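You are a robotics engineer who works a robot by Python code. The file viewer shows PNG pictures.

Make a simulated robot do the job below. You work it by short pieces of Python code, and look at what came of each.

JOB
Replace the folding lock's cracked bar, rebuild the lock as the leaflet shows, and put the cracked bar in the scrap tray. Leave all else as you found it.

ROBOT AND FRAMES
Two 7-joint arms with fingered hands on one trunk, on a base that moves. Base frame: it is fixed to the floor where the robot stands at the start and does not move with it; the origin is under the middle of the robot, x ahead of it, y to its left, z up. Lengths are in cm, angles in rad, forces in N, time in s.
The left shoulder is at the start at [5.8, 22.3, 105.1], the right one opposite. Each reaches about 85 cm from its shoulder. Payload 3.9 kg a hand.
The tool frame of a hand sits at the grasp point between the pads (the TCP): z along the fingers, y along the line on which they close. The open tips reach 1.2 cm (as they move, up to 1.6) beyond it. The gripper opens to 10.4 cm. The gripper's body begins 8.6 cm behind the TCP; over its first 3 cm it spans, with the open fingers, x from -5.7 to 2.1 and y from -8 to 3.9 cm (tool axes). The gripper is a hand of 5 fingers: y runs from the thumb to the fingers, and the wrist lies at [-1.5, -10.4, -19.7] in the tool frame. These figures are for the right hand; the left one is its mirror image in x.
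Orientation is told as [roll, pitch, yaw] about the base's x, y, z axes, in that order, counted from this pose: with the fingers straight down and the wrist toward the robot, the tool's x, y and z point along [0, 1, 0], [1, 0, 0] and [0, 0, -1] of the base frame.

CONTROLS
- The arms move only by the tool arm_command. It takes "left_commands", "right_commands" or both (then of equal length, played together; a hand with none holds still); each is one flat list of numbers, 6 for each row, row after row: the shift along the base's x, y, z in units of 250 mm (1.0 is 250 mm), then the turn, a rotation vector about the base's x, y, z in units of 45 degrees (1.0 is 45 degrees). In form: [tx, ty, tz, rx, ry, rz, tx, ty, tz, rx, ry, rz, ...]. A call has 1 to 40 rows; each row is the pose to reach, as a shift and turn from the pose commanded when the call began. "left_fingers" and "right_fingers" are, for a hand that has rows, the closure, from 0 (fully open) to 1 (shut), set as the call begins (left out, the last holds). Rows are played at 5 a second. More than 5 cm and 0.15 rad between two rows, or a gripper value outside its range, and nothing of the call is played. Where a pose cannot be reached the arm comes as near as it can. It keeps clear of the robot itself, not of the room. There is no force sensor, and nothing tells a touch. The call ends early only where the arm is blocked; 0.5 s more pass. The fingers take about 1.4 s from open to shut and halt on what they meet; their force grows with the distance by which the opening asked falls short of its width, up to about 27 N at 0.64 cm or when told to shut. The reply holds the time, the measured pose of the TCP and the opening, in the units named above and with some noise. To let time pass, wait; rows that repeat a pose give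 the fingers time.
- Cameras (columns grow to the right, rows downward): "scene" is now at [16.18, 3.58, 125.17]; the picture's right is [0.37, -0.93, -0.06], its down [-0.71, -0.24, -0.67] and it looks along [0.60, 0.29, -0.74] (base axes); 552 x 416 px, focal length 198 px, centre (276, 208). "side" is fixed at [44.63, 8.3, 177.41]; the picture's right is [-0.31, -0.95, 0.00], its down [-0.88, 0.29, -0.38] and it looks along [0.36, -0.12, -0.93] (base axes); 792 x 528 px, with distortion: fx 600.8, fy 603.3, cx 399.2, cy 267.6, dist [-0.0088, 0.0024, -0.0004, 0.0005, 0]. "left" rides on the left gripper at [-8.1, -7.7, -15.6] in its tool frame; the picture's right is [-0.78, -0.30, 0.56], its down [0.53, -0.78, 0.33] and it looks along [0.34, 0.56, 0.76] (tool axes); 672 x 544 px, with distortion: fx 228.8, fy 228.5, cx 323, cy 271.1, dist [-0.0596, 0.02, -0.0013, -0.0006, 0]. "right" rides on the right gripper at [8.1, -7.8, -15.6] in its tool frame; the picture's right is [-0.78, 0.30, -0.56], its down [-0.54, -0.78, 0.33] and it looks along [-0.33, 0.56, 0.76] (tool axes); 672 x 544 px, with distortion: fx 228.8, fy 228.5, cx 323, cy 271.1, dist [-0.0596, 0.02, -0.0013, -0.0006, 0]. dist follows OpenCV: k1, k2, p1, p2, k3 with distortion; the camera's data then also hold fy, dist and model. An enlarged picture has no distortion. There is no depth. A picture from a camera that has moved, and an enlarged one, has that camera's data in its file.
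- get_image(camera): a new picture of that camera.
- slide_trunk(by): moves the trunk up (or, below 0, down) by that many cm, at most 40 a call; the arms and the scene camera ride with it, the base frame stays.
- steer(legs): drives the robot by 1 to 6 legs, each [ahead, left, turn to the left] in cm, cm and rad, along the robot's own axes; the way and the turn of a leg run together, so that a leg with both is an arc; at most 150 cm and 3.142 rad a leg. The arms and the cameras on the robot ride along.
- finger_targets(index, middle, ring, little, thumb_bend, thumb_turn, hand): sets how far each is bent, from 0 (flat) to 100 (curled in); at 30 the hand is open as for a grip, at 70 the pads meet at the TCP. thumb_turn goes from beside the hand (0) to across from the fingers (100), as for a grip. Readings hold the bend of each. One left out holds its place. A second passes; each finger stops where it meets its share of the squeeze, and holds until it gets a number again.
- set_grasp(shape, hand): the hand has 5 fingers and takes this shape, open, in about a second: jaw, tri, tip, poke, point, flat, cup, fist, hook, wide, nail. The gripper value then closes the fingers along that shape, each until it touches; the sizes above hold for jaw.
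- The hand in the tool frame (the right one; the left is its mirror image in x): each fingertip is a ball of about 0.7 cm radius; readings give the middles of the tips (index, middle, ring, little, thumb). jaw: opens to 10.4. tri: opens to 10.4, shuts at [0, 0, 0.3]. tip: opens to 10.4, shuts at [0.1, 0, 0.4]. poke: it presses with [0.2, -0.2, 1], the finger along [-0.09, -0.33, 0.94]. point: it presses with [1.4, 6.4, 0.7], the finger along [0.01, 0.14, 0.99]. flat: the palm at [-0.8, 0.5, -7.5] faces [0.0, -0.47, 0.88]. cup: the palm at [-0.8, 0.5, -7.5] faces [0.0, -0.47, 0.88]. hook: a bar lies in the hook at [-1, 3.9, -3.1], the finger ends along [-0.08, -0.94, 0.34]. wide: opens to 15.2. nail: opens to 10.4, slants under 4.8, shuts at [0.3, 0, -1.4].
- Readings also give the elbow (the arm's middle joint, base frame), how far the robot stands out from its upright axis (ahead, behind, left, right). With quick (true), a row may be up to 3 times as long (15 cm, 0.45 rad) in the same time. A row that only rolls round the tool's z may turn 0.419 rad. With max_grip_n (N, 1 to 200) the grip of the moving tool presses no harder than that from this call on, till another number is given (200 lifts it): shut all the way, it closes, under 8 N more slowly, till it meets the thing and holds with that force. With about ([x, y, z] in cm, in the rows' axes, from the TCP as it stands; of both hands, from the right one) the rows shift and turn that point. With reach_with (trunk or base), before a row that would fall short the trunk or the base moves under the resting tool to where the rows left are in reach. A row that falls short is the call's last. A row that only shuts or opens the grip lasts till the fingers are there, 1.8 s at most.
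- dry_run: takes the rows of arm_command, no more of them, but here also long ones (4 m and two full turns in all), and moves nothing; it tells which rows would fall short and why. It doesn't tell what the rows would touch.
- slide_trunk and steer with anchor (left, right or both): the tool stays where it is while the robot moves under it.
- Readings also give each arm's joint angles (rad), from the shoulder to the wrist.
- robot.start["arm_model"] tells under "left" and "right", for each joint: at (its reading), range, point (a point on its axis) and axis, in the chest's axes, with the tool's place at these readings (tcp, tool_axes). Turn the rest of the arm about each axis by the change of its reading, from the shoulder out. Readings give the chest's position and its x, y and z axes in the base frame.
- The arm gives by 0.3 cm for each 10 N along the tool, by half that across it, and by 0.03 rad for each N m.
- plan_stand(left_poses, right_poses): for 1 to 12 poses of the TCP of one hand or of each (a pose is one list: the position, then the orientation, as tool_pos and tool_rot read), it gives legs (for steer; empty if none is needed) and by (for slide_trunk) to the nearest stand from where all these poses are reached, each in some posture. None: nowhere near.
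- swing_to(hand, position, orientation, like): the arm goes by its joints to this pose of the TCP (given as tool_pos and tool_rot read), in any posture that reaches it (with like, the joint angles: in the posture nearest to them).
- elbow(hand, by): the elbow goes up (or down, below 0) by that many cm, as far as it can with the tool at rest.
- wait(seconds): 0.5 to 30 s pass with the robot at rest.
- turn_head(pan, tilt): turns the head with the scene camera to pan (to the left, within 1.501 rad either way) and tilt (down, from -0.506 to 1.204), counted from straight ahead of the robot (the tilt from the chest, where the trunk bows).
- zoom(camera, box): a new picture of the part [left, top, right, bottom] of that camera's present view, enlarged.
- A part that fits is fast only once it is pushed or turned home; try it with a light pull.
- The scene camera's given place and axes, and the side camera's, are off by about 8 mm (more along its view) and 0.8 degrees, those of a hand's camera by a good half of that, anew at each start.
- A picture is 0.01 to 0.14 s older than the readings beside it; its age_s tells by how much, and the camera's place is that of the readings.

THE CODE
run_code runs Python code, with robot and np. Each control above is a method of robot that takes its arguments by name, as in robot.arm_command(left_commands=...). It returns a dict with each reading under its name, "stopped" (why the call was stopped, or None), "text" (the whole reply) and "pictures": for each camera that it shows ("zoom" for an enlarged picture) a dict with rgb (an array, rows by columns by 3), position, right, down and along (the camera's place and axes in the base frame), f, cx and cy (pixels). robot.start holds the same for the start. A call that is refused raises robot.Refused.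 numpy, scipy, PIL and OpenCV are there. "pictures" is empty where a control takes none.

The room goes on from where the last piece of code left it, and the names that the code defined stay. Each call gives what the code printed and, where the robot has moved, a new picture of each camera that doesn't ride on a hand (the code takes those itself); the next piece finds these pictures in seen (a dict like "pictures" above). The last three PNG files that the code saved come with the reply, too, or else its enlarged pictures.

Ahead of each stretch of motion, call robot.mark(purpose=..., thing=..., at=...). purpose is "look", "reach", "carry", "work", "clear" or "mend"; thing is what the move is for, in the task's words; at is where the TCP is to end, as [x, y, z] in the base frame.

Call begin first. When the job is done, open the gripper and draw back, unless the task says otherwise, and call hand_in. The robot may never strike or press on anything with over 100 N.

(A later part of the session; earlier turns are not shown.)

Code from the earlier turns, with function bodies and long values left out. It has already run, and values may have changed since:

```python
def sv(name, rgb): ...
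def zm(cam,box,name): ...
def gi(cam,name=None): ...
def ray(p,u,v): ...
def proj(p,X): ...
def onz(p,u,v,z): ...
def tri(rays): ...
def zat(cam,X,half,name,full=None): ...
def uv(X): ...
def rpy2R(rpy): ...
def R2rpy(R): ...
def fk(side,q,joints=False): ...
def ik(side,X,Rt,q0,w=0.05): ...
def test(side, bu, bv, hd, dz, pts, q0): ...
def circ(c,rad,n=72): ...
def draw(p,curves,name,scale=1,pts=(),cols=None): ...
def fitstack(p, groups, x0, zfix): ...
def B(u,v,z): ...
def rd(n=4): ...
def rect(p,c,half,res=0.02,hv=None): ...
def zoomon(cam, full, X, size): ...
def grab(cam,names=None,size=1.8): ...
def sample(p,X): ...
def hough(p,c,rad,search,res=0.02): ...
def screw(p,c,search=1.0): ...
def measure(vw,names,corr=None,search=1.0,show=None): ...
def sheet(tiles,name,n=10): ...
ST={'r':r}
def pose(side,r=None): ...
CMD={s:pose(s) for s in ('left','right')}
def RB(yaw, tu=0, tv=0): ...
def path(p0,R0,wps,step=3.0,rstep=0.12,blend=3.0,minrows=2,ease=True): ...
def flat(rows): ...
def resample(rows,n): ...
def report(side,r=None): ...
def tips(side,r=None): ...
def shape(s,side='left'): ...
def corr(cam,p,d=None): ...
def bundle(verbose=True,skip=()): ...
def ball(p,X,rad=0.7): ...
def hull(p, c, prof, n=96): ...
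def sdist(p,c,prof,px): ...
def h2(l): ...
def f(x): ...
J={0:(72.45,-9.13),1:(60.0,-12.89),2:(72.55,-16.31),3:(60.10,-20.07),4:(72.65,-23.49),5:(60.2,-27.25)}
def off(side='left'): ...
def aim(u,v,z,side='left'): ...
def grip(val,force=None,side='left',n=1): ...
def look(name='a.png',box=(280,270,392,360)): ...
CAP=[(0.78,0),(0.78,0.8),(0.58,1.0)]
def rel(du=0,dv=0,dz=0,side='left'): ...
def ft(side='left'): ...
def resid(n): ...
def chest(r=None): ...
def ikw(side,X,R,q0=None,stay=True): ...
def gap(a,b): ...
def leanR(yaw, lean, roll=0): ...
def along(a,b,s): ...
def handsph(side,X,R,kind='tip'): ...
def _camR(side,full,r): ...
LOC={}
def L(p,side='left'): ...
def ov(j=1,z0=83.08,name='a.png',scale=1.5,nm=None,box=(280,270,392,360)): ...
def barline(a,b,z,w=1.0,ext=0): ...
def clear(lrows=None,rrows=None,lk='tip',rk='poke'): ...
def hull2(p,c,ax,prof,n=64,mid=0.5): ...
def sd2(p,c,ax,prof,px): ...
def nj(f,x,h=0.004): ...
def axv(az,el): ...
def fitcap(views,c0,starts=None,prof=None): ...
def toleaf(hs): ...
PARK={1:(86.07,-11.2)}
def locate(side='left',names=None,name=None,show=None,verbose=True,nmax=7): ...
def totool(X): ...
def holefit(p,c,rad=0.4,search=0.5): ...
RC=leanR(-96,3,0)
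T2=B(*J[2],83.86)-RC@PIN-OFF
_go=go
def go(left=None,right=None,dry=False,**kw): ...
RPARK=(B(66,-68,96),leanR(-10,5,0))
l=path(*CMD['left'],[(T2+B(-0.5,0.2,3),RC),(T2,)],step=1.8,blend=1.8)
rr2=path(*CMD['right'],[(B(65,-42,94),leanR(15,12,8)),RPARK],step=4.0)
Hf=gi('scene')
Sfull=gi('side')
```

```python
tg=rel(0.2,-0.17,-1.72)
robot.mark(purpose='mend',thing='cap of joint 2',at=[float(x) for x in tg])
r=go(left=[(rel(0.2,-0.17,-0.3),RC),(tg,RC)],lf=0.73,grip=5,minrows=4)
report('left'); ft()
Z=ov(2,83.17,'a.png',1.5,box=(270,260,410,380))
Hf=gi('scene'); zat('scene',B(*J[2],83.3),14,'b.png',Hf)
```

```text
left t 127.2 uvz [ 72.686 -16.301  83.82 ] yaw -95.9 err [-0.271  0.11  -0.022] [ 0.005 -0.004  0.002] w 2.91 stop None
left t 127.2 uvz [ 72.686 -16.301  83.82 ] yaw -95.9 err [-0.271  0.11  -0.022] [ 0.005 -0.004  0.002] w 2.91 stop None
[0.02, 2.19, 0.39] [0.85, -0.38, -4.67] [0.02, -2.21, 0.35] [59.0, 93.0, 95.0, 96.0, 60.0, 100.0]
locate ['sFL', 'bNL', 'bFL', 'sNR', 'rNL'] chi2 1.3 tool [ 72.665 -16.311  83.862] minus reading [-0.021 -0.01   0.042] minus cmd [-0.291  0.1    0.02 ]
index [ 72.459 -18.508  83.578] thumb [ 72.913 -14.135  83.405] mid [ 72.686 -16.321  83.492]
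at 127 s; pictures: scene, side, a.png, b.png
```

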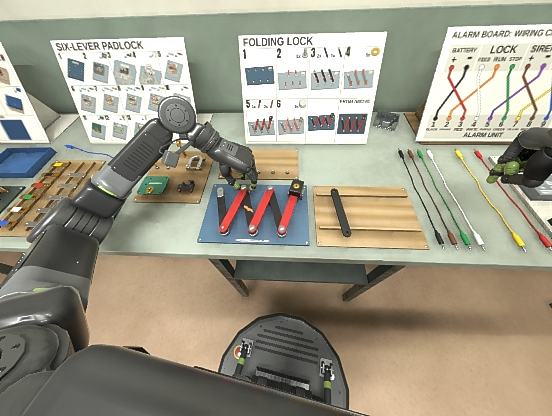

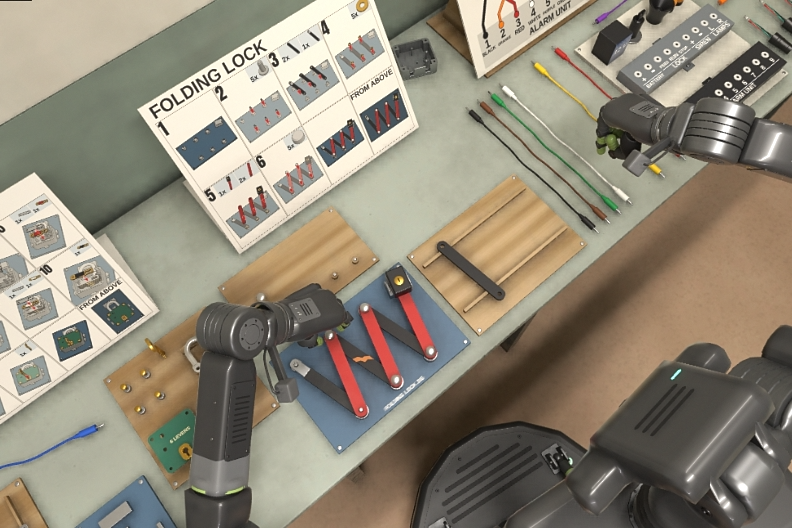

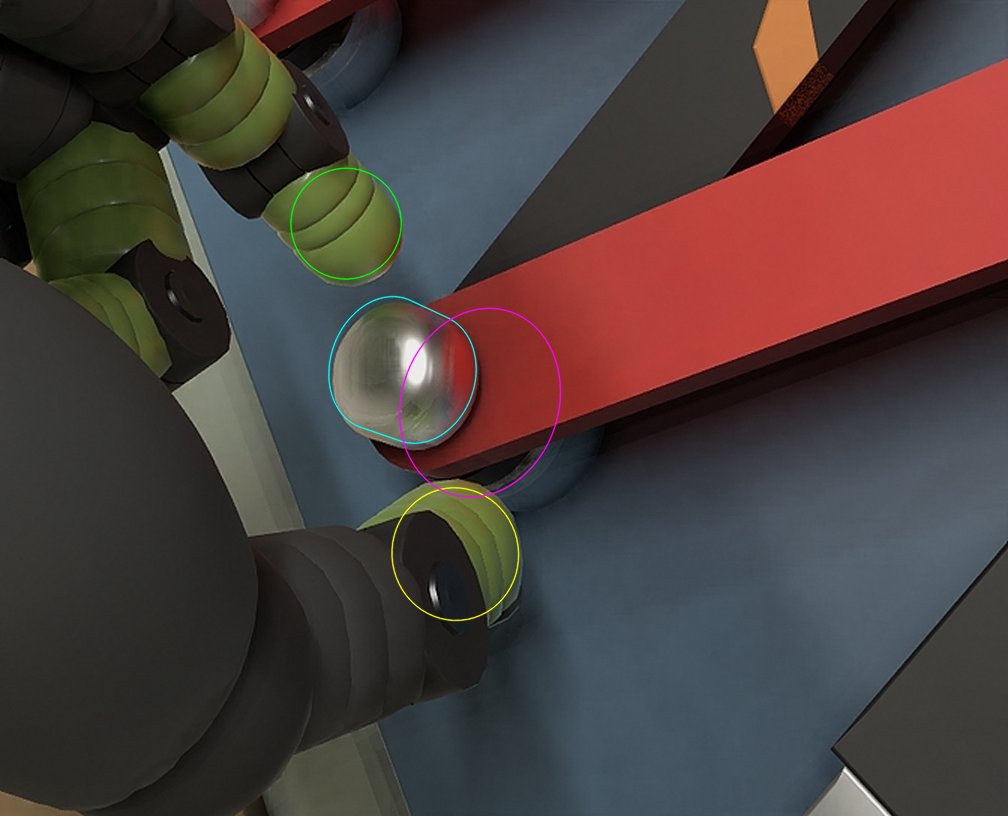

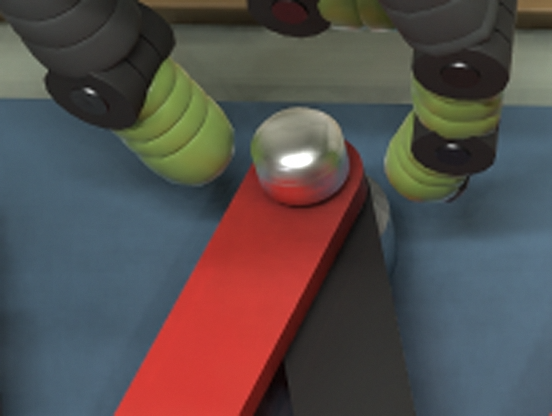

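```python
tg=rel(0,0,0.1)
robot.mark(purpose='reach',thing='cap of joint 2',at=[float(x) for x in tg])
r=go(left=[(tg,RC)],lf=0.92,grip=5,minrows=4)
report('left'); ft()
Z=ov(2,83.17,'a.png',1.5,box=(270,260,410,380))
Hf=gi('scene'); zat('scene',B(*J[2],83.3),14,'b.png',Hf)
```

```text
left t 128.9 uvz [ 72.824 -16.611  84.17 ] yaw -95.9 err [-0.133 -0.2    0.228] [ 0.005 -0.004  0.002] w 1.13 stop None
left t 128.9 uvz [ 72.824 -16.611  84.17 ] yaw -95.9 err [-0.133 -0.2    0.228] [ 0.005 -0.004  0.002] w 1.13 stop None
[-0.1, 1.21, 0.48] [0.79, -0.21, -5.19] [0.18, -1.62, 0.36] [65.0, 96.0, 99.0, 100.0, 64.0, 100.0]
locate ['sFL', 'bNL', 'bFL', 'sNR', 'rNL'] chi2 2.5 tool [ 72.75  -16.437  83.999] minus reading [-0.075  0.174 -0.171] minus cmd [-0.207 -0.025  0.056]
index [ 72.525 -17.652  83.578] thumb [ 73.096 -14.863  83.561] mid [ 72.81  -16.258  83.569]
at 129 s; pictures: scene, side, a.png, b.png
```

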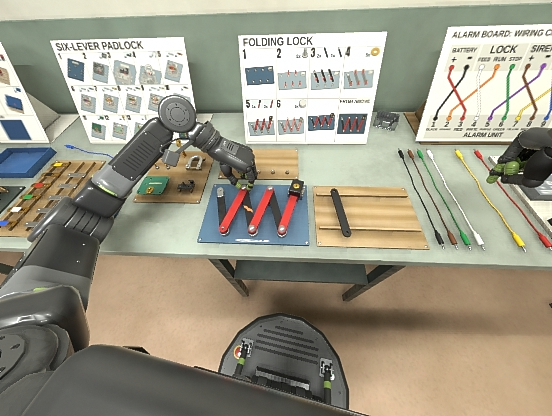

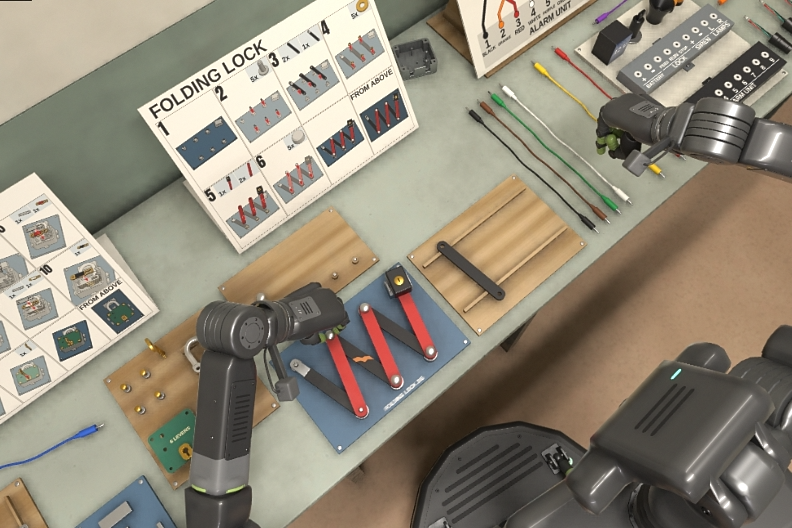

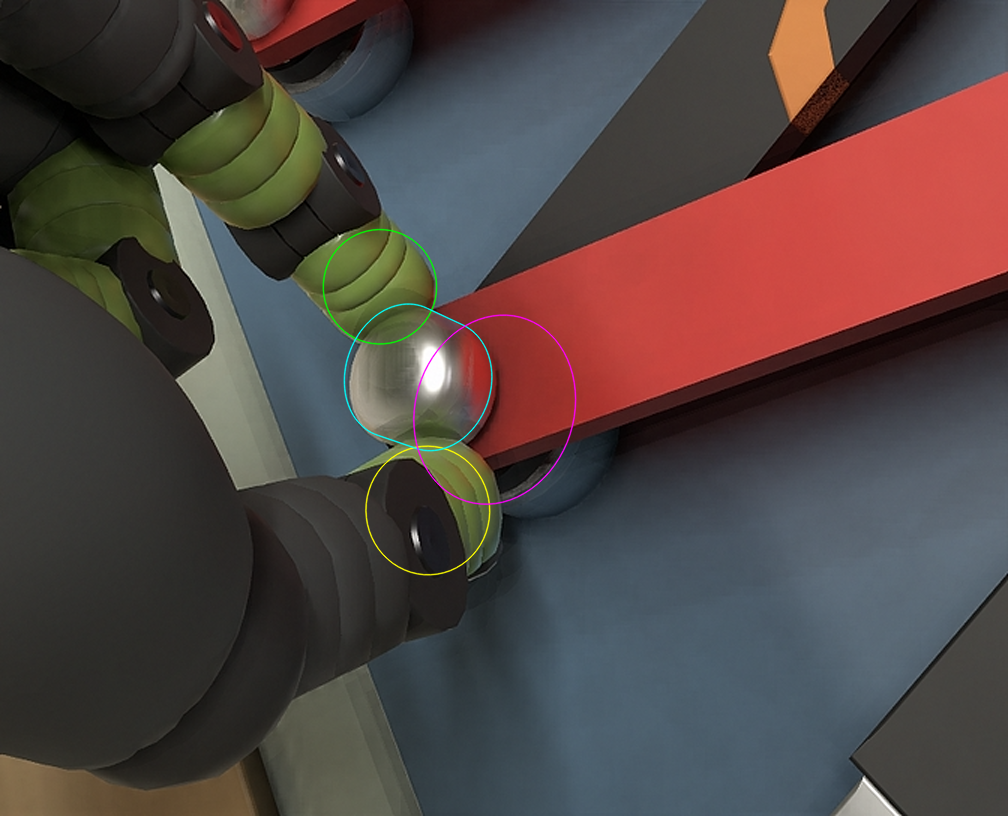

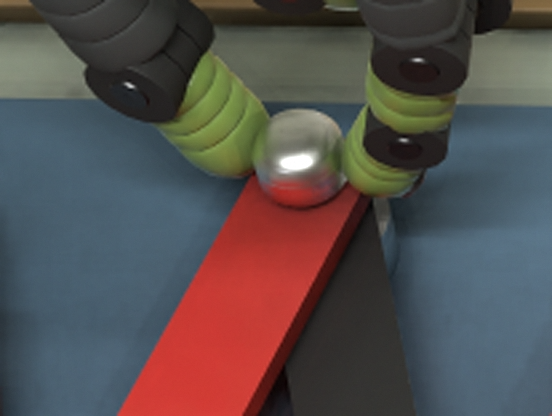

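```python
tg=rel(0,0,1.6)
robot.mark(purpose='carry',thing='cap of joint 2',at=[float(x) for x in tg])
r=go(left=[(tg,RC)],minrows=4)
report('left'); ft()
Z=ov(2,83.17,'a.png',1.5,box=(270,260,410,380))
Hf=gi('scene'); zat('scene',B(*J[2],83.8),14,'b.png',Hf)
```

```text
left t 130.2 uvz [ 72.858 -16.549  85.77 ] yaw -95.8 err [-0.098 -0.138  0.228] [ 0.005 -0.004  0.003] w 0.97 stop None
left t 130.2 uvz [ 72.858 -16.549  85.77 ] yaw -95.8 err [-0.098 -0.138  0.228] [ 0.005 -0.004  0.003] w 0.97 stop None
[-0.11, 1.02, 0.29] [0.9, -0.41, -4.79] [0.01, -1.25, 0.29] [67.0, 93.0, 96.0, 97.0, 67.0, 100.0]
locate ['sFL', 'bNL', 'bFL', 'sNR', 'rNL'] chi2 1.6 tool [ 72.777 -16.488  85.672] minus reading [-0.082  0.061 -0.098] minus cmd [-0.18  -0.077  0.13 ]
index [ 72.562 -17.505  85.432] thumb [ 72.915 -15.262  85.321] mid [ 72.739 -16.383  85.376]
at 130 s; pictures: scene, side, a.png, b.png
```

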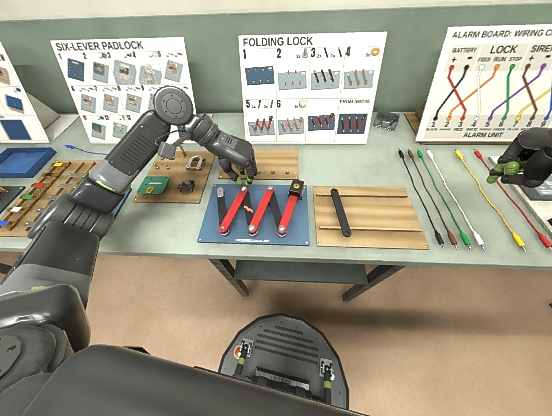

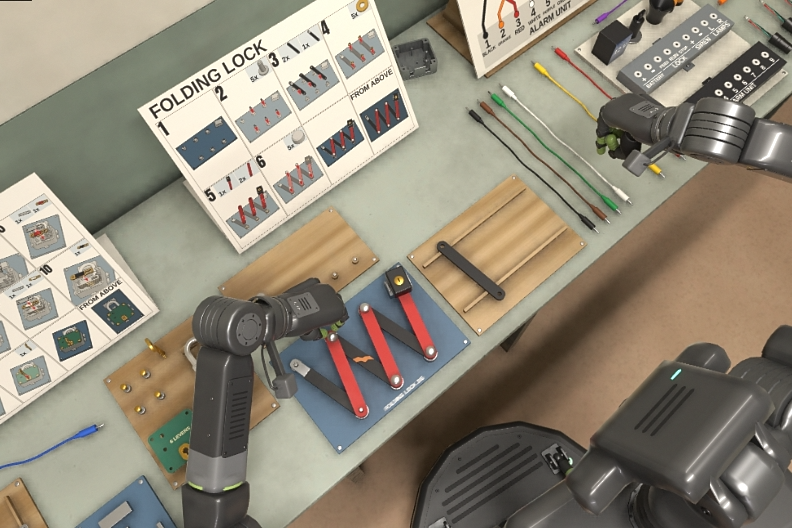

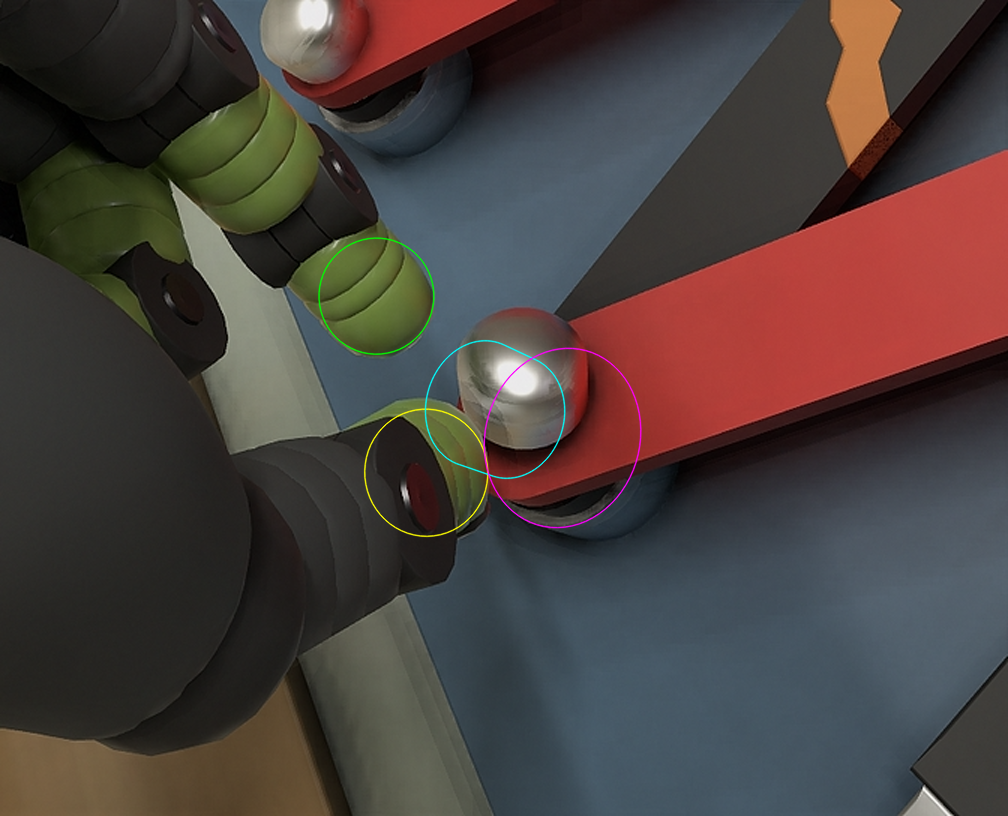

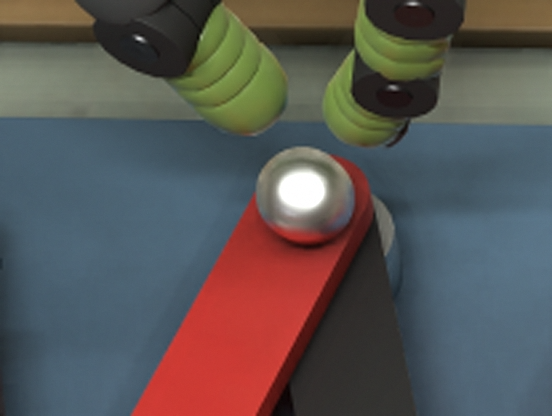

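```python
Zl=zm('left',[320,295,370,335],'a.png')
Hf=gi('scene'); Zh=zat('scene',B(*J[2],83.5),8,'b.png',Hf)
Sfull=gi('side'); Zs=zat('side',B(*J[2],83.5),22,'c.png',Sfull)
print(CAP)
```

```text
[(0.78, 0), (0.78, 0.8), (0.58, 1.0)]
at 130 s; pictures: a.png, b.png, c.png
```

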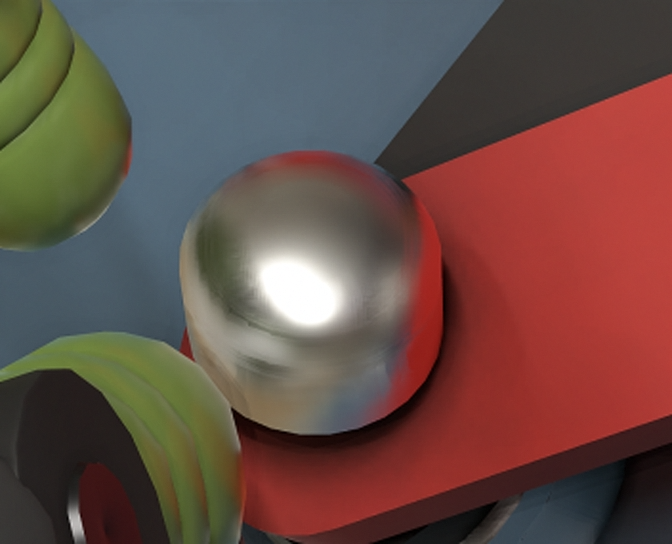

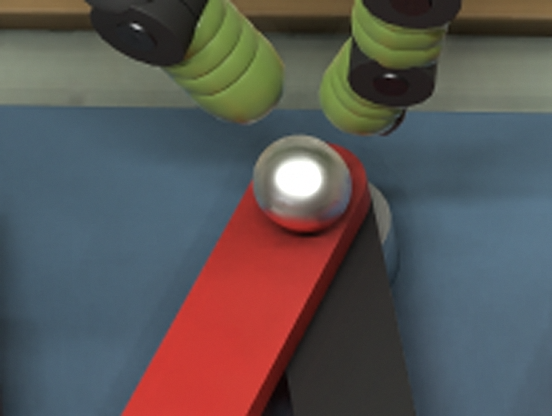

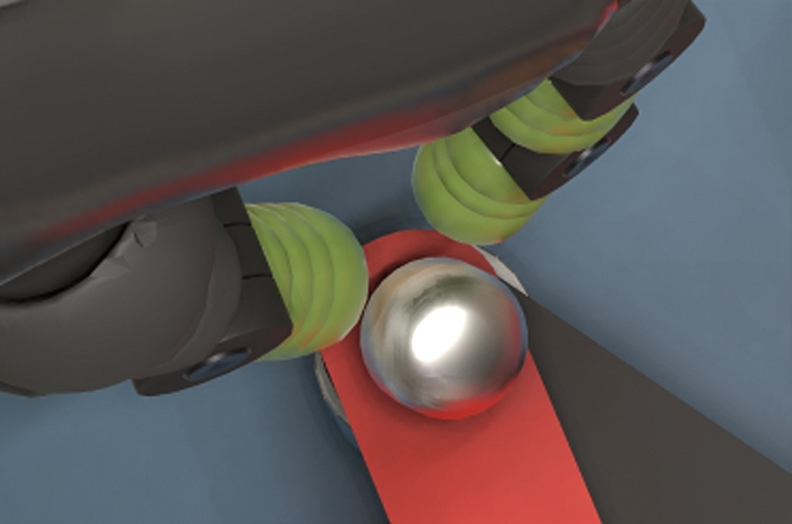

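```python
pl=np.array([(181,262),(186,228),(203,195),(232,170),(270,155),(310,151),(350,157),(380,167),(405,183),(425,207),(438,240),(442,280),(442,325),(432,360),(412,390),(385,414),(350,430),(315,435),(275,429),(240,413),(190,345),(184,300)],float)
ps=np.array([(361,338),(372,297),(400,269),(440,257),(485,268),(515,297),(528,340),(518,378),(490,406),(452,420),(410,411),(378,386)],float)
ph=np.array([(253,180),(262,152),(282,138),(303,135),(328,143),(346,163),(352,187),(345,211),(327,228),(303,233),(278,225),(260,206)],float)
views=[(L(Zl),pl),(corr('side',Zs),ps),(corr('scene',Zh),ph)]
res=fitcap(views,B(72.3,-16.4,83.8))
for e,x in res[:8]: print('%.3f'%e,uv(x[:3]),uv(axv(*x[3:])))
x=res[0][1]
for (p,px),nm in zip(views,'abc'):
    draw(p,[hull2(p,x[:3],axv(*x[3:]),CAP),circ(B(*J[2],83.63),0.35),circ(B(*J[2],83.08),0.35),circ(B(*J[2],83.08),1.0)],nm+'.png',1)
```

```text
0.020 [ 71.885 -16.346  83.856] [-0.506 -0.055  0.861]
0.020 [ 71.986 -16.335  83.684] [ 0.506  0.054 -0.861]
0.020 [ 71.885 -16.342  83.853] [-0.519 -0.006  0.855]
0.020 [ 71.989 -16.341  83.682] [ 0.519  0.007 -0.855]
0.020 [ 71.989 -16.341  83.682] [ 0.519  0.007 -0.855]
0.036 [ 71.935 -16.4    83.745] [ 0.227 -0.666 -0.711]
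0.036 [ 71.905 -16.285  83.85 ] [-0.209  0.663  0.719]
0.038 [ 71.961 -16.346  83.87 ] [ 0.254 -0.036  0.967]
at 130 s; pictures: a.png, b.png, c.png
```

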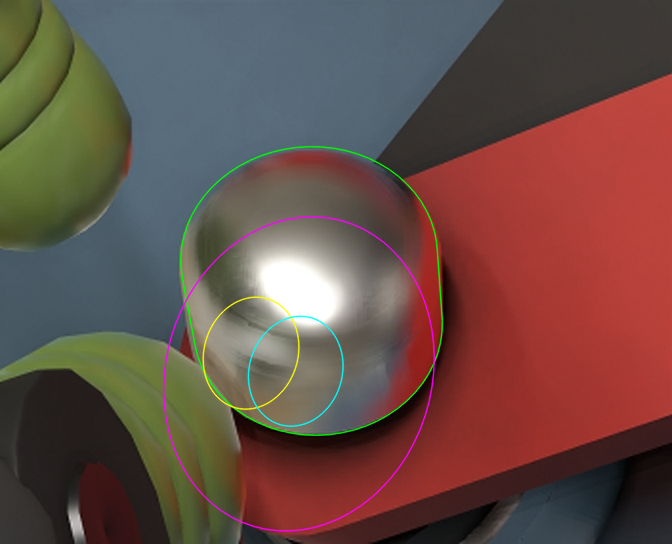

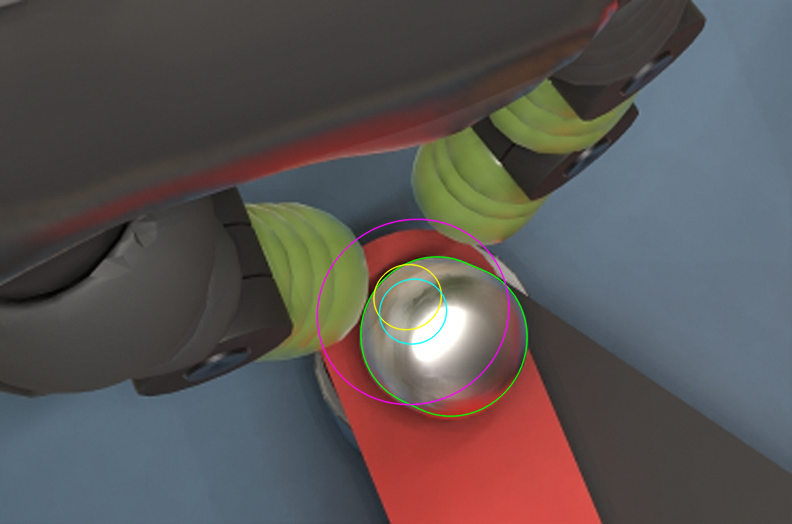

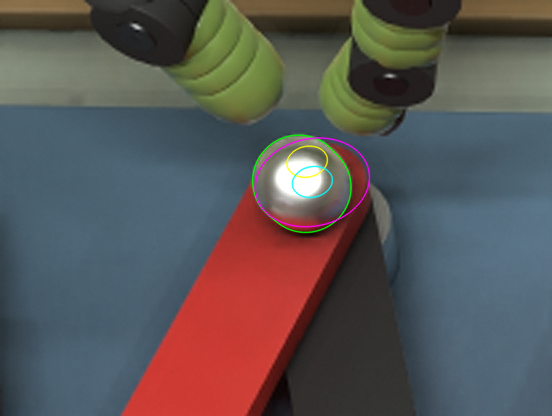

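```python
CC=B(71.89,-16.35,83.85)
robot.mark(purpose='mend',thing='cap of joint 2',at=[float(x) for x in CC+B(-0.2,0,2.0)])
r=shape('tri')
RT=leanR(-96,3,12)
tg=CC-RT@np.array([0.25,0,0.35])-RT[:,2]*1.7-B(-0.2,0.03,0.1)
r=go(left=[(tg,RT)],lf=0.73,grip=3,minrows=5)
report('left'); print(r['left_fingertips'],r['left_bend'])
def ov3(c,ax=None,name='a.png',box=(265,255,415,385),scale=1.5,extra=()):
    Xt,Rt=locate(); Z=look(name,box)
    tp=np.array(ST['r']['left_fingertips'])@Rt.T+Xt; print('index',uv(tp[0]),'middle',uv(tp[1]),'thumb',uv(tp[4]))
    p=L(Z); draw(p,[ball(p,tp[0]),ball(p,tp[4]),hull2(p,c,np.array([0,0,1.]) if ax is None else ax,CAP),ball(p,tp[1])]+list(extra),name,scale); return Z
AX=B(-0.506,-0.055,0.861)
Z=ov3(CC,AX)
Hf=gi('scene'); zat('scene',B(*J[2],84.5),16,'b.png',Hf)
```

```text
[[-0.78, 5.42, 0.56], [0.91, 5.63, 0.37], [2.54, -0.76, -5.65], [3.6, -0.85, -6.21], [-0.04, -5.67, 0.22]] [33.0, 32.0, 95.0, 96.0, 33.0, 97.0] 9.77
left t 132.7 uvz [ 71.221 -16.435  85.83 ] yaw -96.5 err [-0.214 -0.232  0.13 ] [ 0.001 -0.002  0.003] w 3.17 stop None
left t 132.7 uvz [ 71.221 -16.435  85.83 ] yaw -96.5 err [-0.214 -0.232  0.13 ] [ 0.001 -0.002  0.003] w 3.17 stop None
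[[-0.88, 2.16, 0.34], [0.82, 2.13, 0.43], [2.54, -0.76, -5.65], [3.6, -0.85, -6.21], [0.04, -2.37, 0.31]] [58.0, 59.0, 95.0, 96.0, 57.0, 100.0]
locate ['sFL', 'bNL', 'sNR', 'rNL', 'bFL'] chi2 2.1 tool [ 71.167 -16.26   85.767] minus reading [-0.054  0.175 -0.063] minus cmd [-0.268 -0.057  0.066]
index [ 70.134 -18.34   85.364] middle [ 71.81  -18.488  85.63 ] thumb [ 71.538 -13.936  85.348]
at 133 s; pictures: scene, side, a.png, b.png
```

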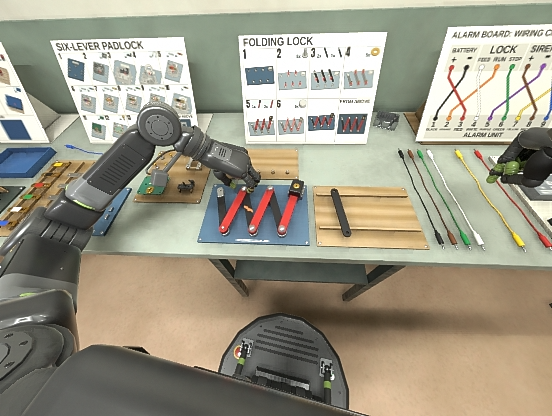

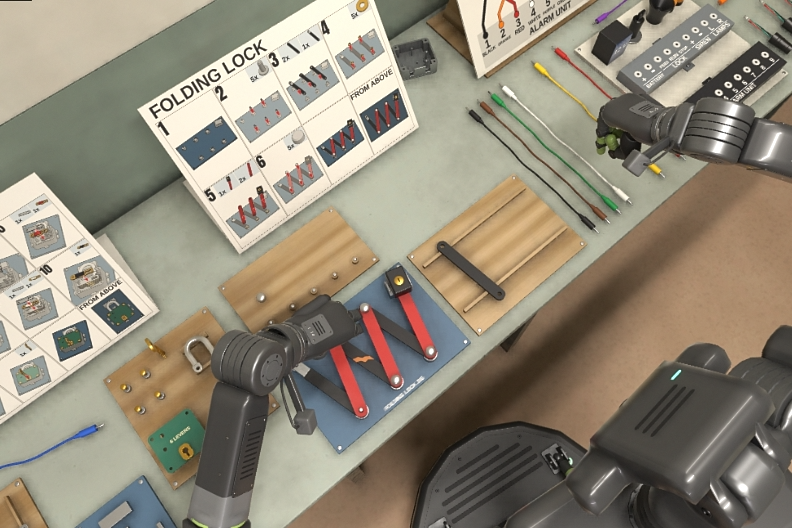

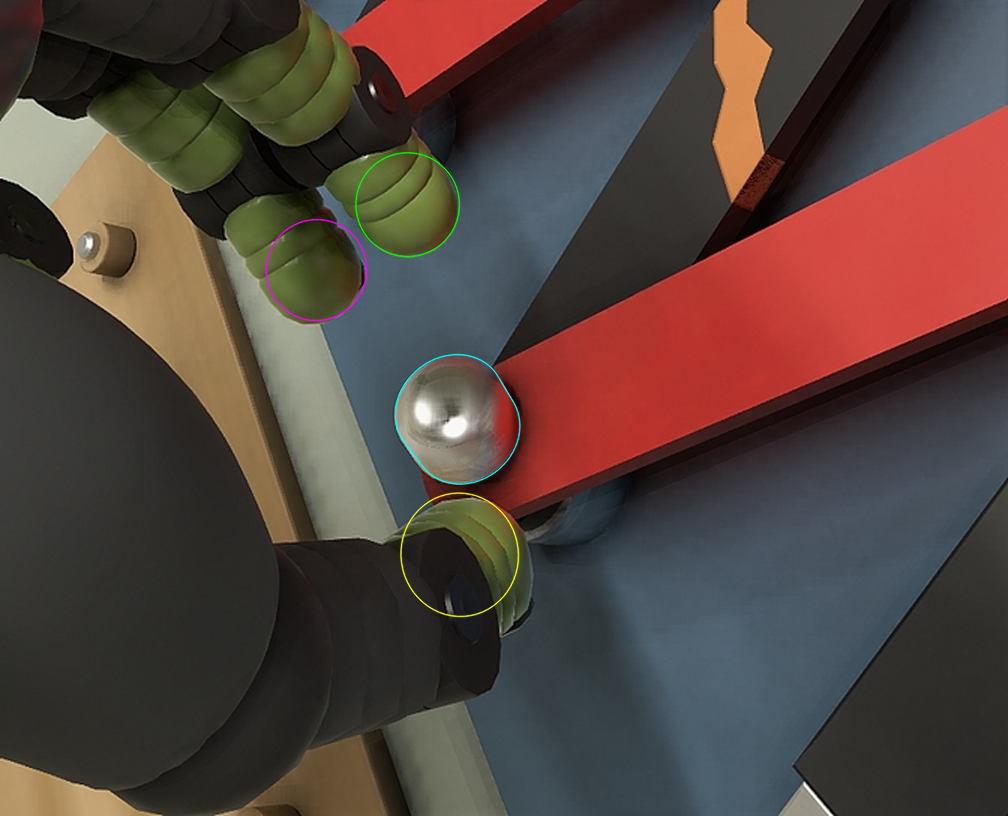

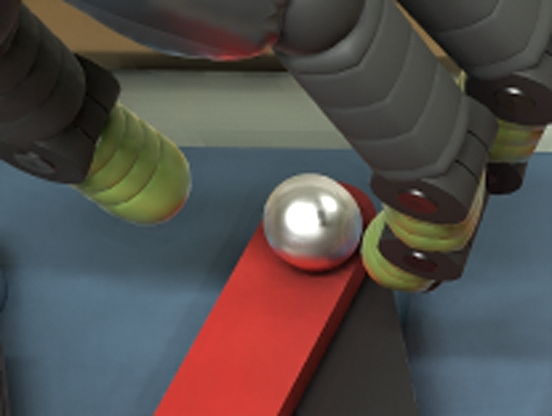

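```python
RT=leanR(-95,1,20)
tg=B(72.02,-16.25,84.01)
robot.mark(purpose='reach',thing='cap of joint 2',at=[float(x) for x in tg])
r=go(left=[(tg,RT)],minrows=4)
report('left'); print(r['left_fingertips'],r['left_bend'])
Z=ov3(CC,AX)
Hf=gi('scene'); zat('scene',B(*J[2],84.),16,'b.png',Hf)
```

```text
left t 134.0 uvz [ 71.924 -16.416  84.2  ] yaw -95.4 err [-0.096 -0.166  0.19 ] [ 0.004 -0.002 -0.   ] w 2.85 stop None
left t 134.0 uvz [ 71.924 -16.416  84.2  ] yaw -95.4 err [-0.096 -0.166  0.19 ] [ 0.004 -0.002 -0.   ] w 2.85 stop None
[[-0.88, 2.07, 0.35], [0.82, 2.13, 0.43], [2.55, -0.68, -5.47], [3.66, -0.84, -6.22], [0.0, -2.19, 0.28]] [59.0, 59.0, 95.0, 96.0, 59.0, 100.0]
locate ['sFL', 'bNL', 'sNR', 'rNL', 'bFL'] chi2 4.4 tool [ 71.749 -16.312  84.067] minus reading [-0.176  0.104 -0.133] minus cmd [-0.271 -0.062  0.057]
index [ 70.854 -18.317  83.466] middle [ 72.465 -18.52   83.981] thumb [ 72.049 -14.145  83.77 ]
at 134 s; pictures: scene, side, a.png, b.png
```

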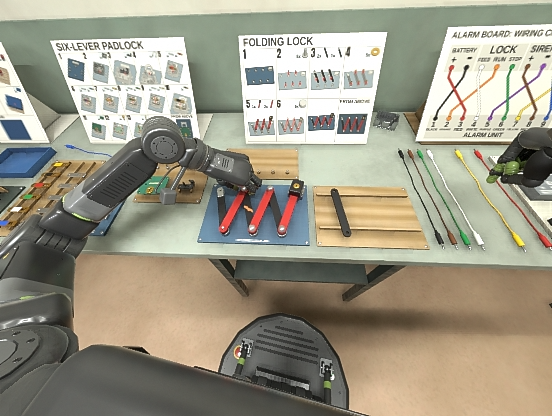

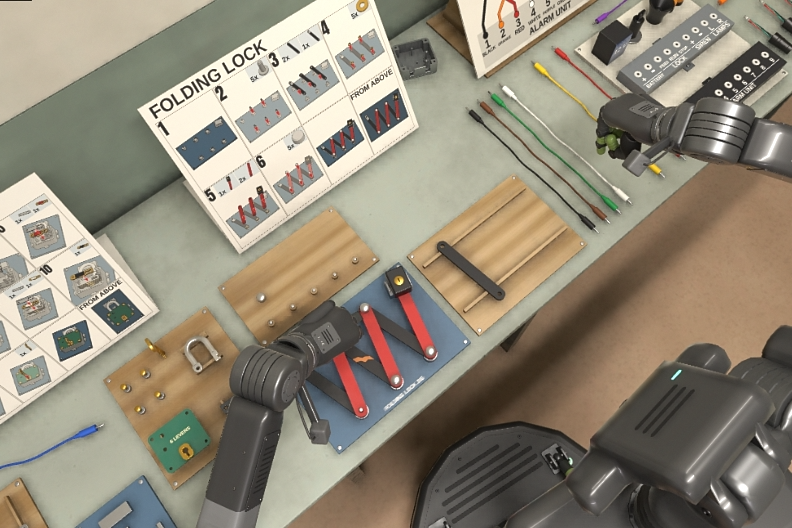

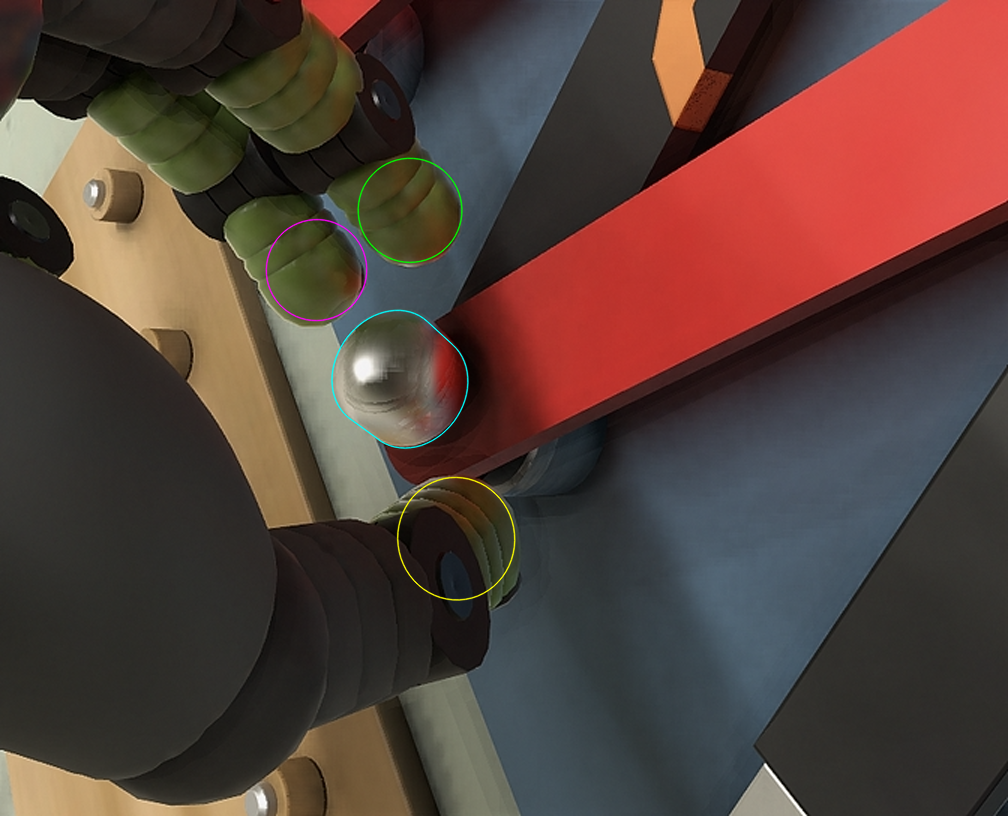

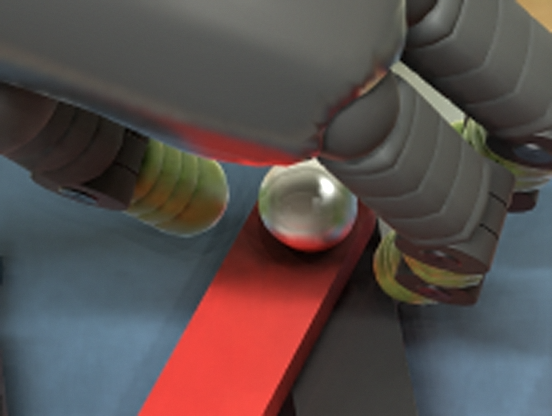

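```python
r=go(left=np.zeros((3,6)),lf=0.93,grip=3)
report('left'); print(r['left_fingertips'],r['left_bend'])
Z=ov3(CC,AX)
Hf=gi('scene'); zat('scene',B(*J[2],84.),16,'b.png',Hf)
```

```text
left t 135.7 uvz [ 71.905 -16.355  84.23 ] yaw -95.4 err [-0.115 -0.105  0.22 ] [ 0.004 -0.002 -0.   ] w 1.08 stop None
left t 135.7 uvz [ 71.905 -16.355  84.23 ] yaw -95.4 err [-0.115 -0.105  0.22 ] [ 0.004 -0.002 -0.   ] w 1.08 stop None
[[-0.82, 1.18, 0.35], [0.87, 1.23, 0.38], [2.41, -0.78, -5.96], [3.67, -0.83, -6.61], [0.03, -1.38, 0.26]] [66.0, 66.0, 98.0, 99.0, 66.0, 100.0]
locate ['sFL', 'bNL', 'sNR', 'bFL'] chi2 4.1 tool [ 71.728 -16.255  84.099] minus reading [-0.177  0.1   -0.131] minus cmd [-0.292 -0.005  0.089]
index [ 70.972 -17.378  83.504] middle [ 72.556 -17.569  84.062] thumb [ 71.974 -14.895  83.845]
at 138 s; pictures: scene, side, a.png, b.png
```

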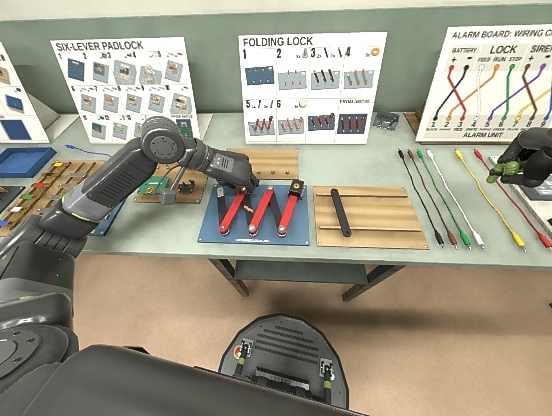

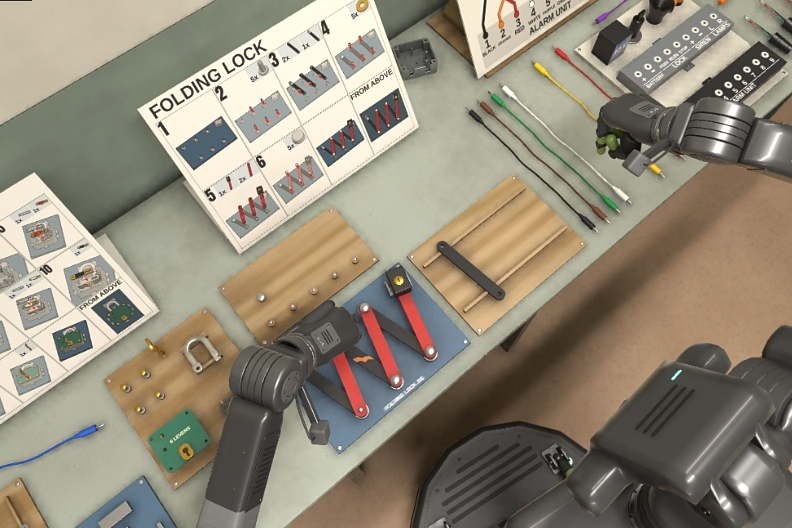

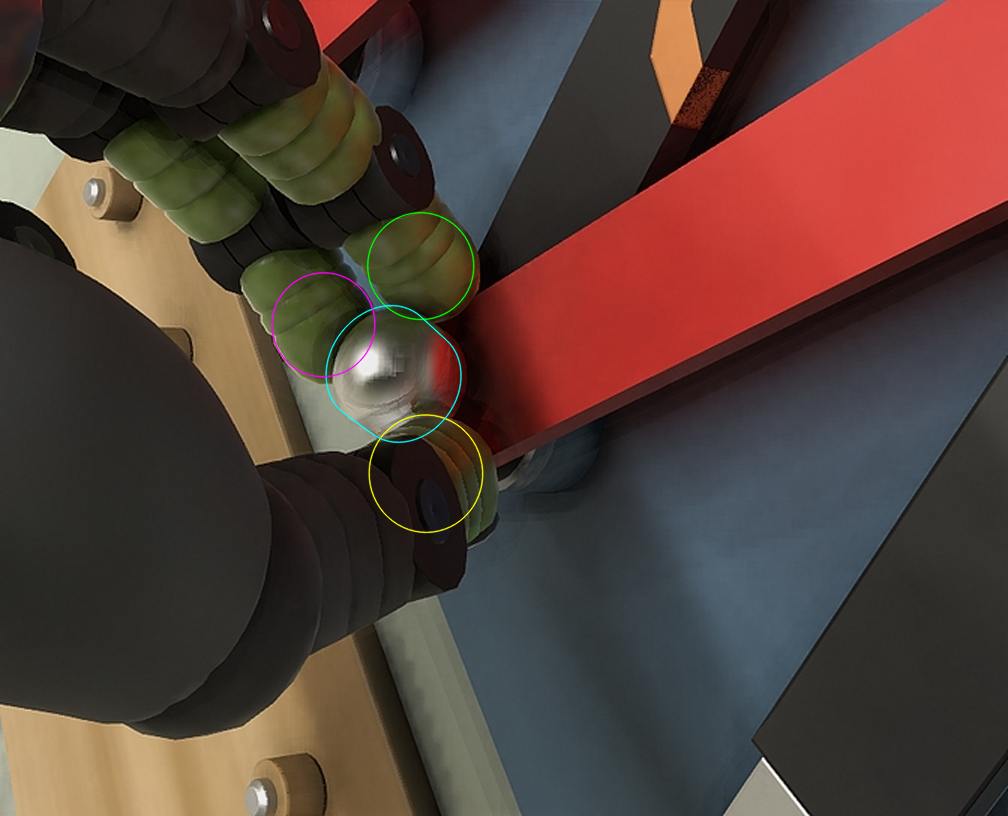

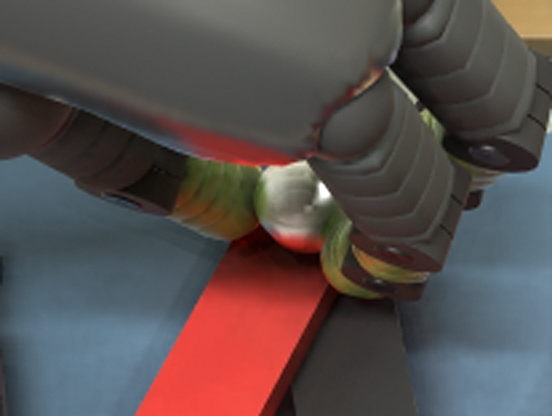

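```python
PARK[2]=(86.0,-16.5)
RC=leanR(-92,1,0)
tg=B(PARK[2][0]+0.25,PARK[2][1],83.0)
robot.mark(purpose='carry',thing='cap of joint 2',at=[float(x) for x in B(*PARK[2],81.7)])
r=go(left=[(rel(-0.15,0,1.3),RT),(rel(1.5,0,2.6),leanR(-95,1,16)),(B(84.5,-16.5,85.5),RC),(tg,RC)],step=2.5)
report('left'); print(r['left_fingertips'],r['left_bend'])
Xt,Rt=locate()
Z=ov3(Xt+Rt@np.array([0,0.06,0.35]),None,box=(290,275,390,355))
Hf=gi('scene'); Zh=zat('scene',Xt,12,'b.png',Hf)
```

```text
left t 140.5 uvz [ 86.107 -16.665  83.09 ] yaw -92.3 err [-0.143 -0.165  0.09 ] [ 0.003 -0.001 -0.005] w 0.82 stop None
left t 140.5 uvz [ 86.107 -16.665  83.09 ] yaw -92.3 err [-0.143 -0.165  0.09 ] [ 0.003 -0.001 -0.005] w 0.82 stop None
[[-0.92, 1.0, 0.38], [0.89, 0.92, 0.4], [2.48, -0.55, -6.08], [3.6, -0.74, -6.58], [0.02, -1.3, 0.35]] [68.0, 68.0, 99.0, 100.0, 66.0, 100.0]
locate ['bNL', 'sFL', 'bFL', 'bNR', 'sFR', 'rFL'] chi2 6.4 tool [ 85.951 -16.534  83.009] minus reading [-0.156  0.13  -0.081] minus cmd [-0.299 -0.034  0.009]
locate ['bNL', 'sFL', 'bFL', 'bNR', 'sFR', 'rFL', 'sNR'] chi2 10.3 tool [ 85.948 -16.533  83.013] minus reading [-0.159  0.132 -0.077] minus cmd [-0.302 -0.033  0.013]
index [ 84.992 -17.504  82.647] middle [ 86.804 -17.492  82.629] thumb [ 86.017 -15.241  82.643]
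at 140 s; pictures: scene, side, a.png, b.png
```

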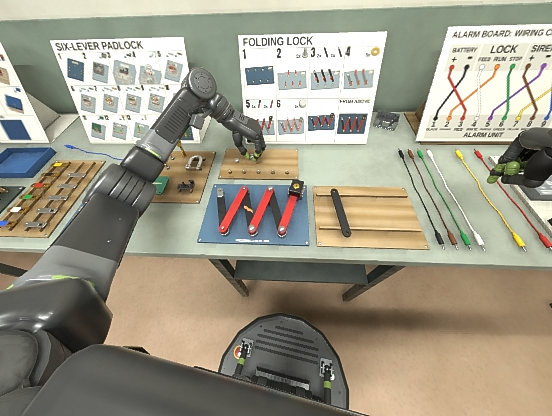

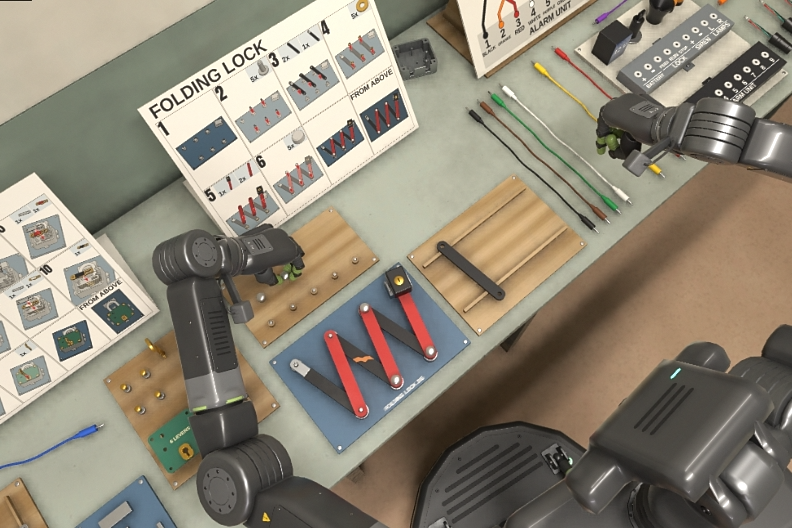

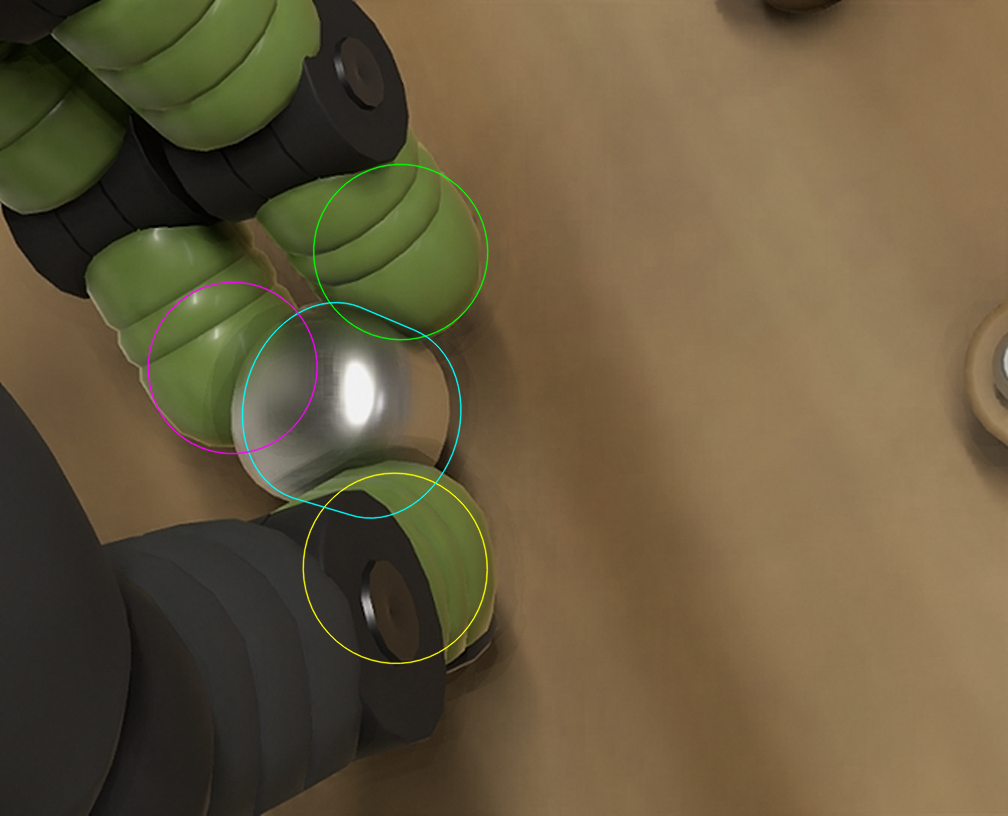

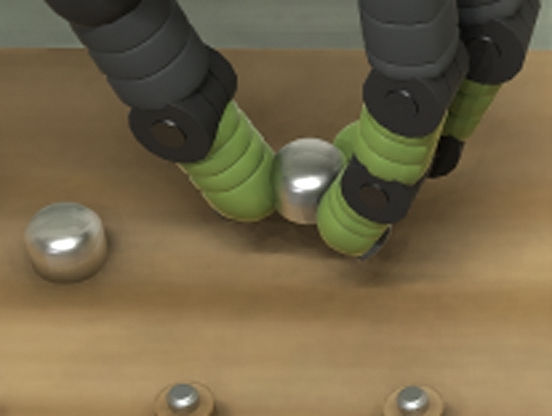

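```python
r=go(left=[(rel(0,0,-1.36),RC)],minrows=3)
report('left')
robot.mark(purpose='clear',thing='cap of joint 2',at=[float(x) for x in rel(0,0,2.5)])
r=go(left=np.zeros((2,6)),lf=0.76)
print(r['left_fingertips'],r['left_bend'])
Xt,Rt=locate()
Z=ov3(B(uv(Xt)[0],uv(Xt)[1]-0.05,81.08),None,box=(290,275,390,355))
Hf=gi('scene'); Zh=zat('scene',Xt,12,'b.png',Hf)
```

```text
left t 141.5 uvz [ 85.976 -16.561  81.8  ] yaw -92.2 err [-0.274 -0.061  0.16 ] [ 0.002 -0.002 -0.003] w 0.82 stop None
left t 141.5 uvz [ 85.976 -16.561  81.8  ] yaw -92.2 err [-0.274 -0.061  0.16 ] [ 0.002 -0.002 -0.003] w 0.82 stop None
left t 143.2 uvz [ 85.953 -16.563  81.81 ] yaw -92.0 err [-0.297 -0.063  0.17 ] [ 0.006 -0.003 -0.001] w 2.76 stop None
[[-0.87, 1.95, 0.47], [0.9, 2.04, 0.35], [2.46, -0.51, -5.57], [3.65, -0.77, -6.25], [-0.03, -2.44, 0.31]] [60.0, 60.0, 96.0, 96.0, 58.0, 100.0]
locate ['bNL', 'sFL', 'bFL', 'bNR', 'sFR', 'rFL'] chi2 3.0 tool [ 85.941 -16.53   81.77 ] minus reading [-0.012  0.033 -0.04 ] minus cmd [-0.309 -0.03   0.13 ]
locate ['bNL', 'sFL', 'bFL', 'bNR', 'sFR', 'rFL'] chi2 3.0 tool [ 85.941 -16.53   81.769] minus reading [-0.012  0.033 -0.041] minus cmd [-0.309 -0.03   0.129]
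index [ 85.002 -18.453  81.324] middle [ 86.767 -18.607  81.451] thumb [ 86.002 -14.095  81.425]
at 143 s; pictures: scene, side, a.png, b.png
```

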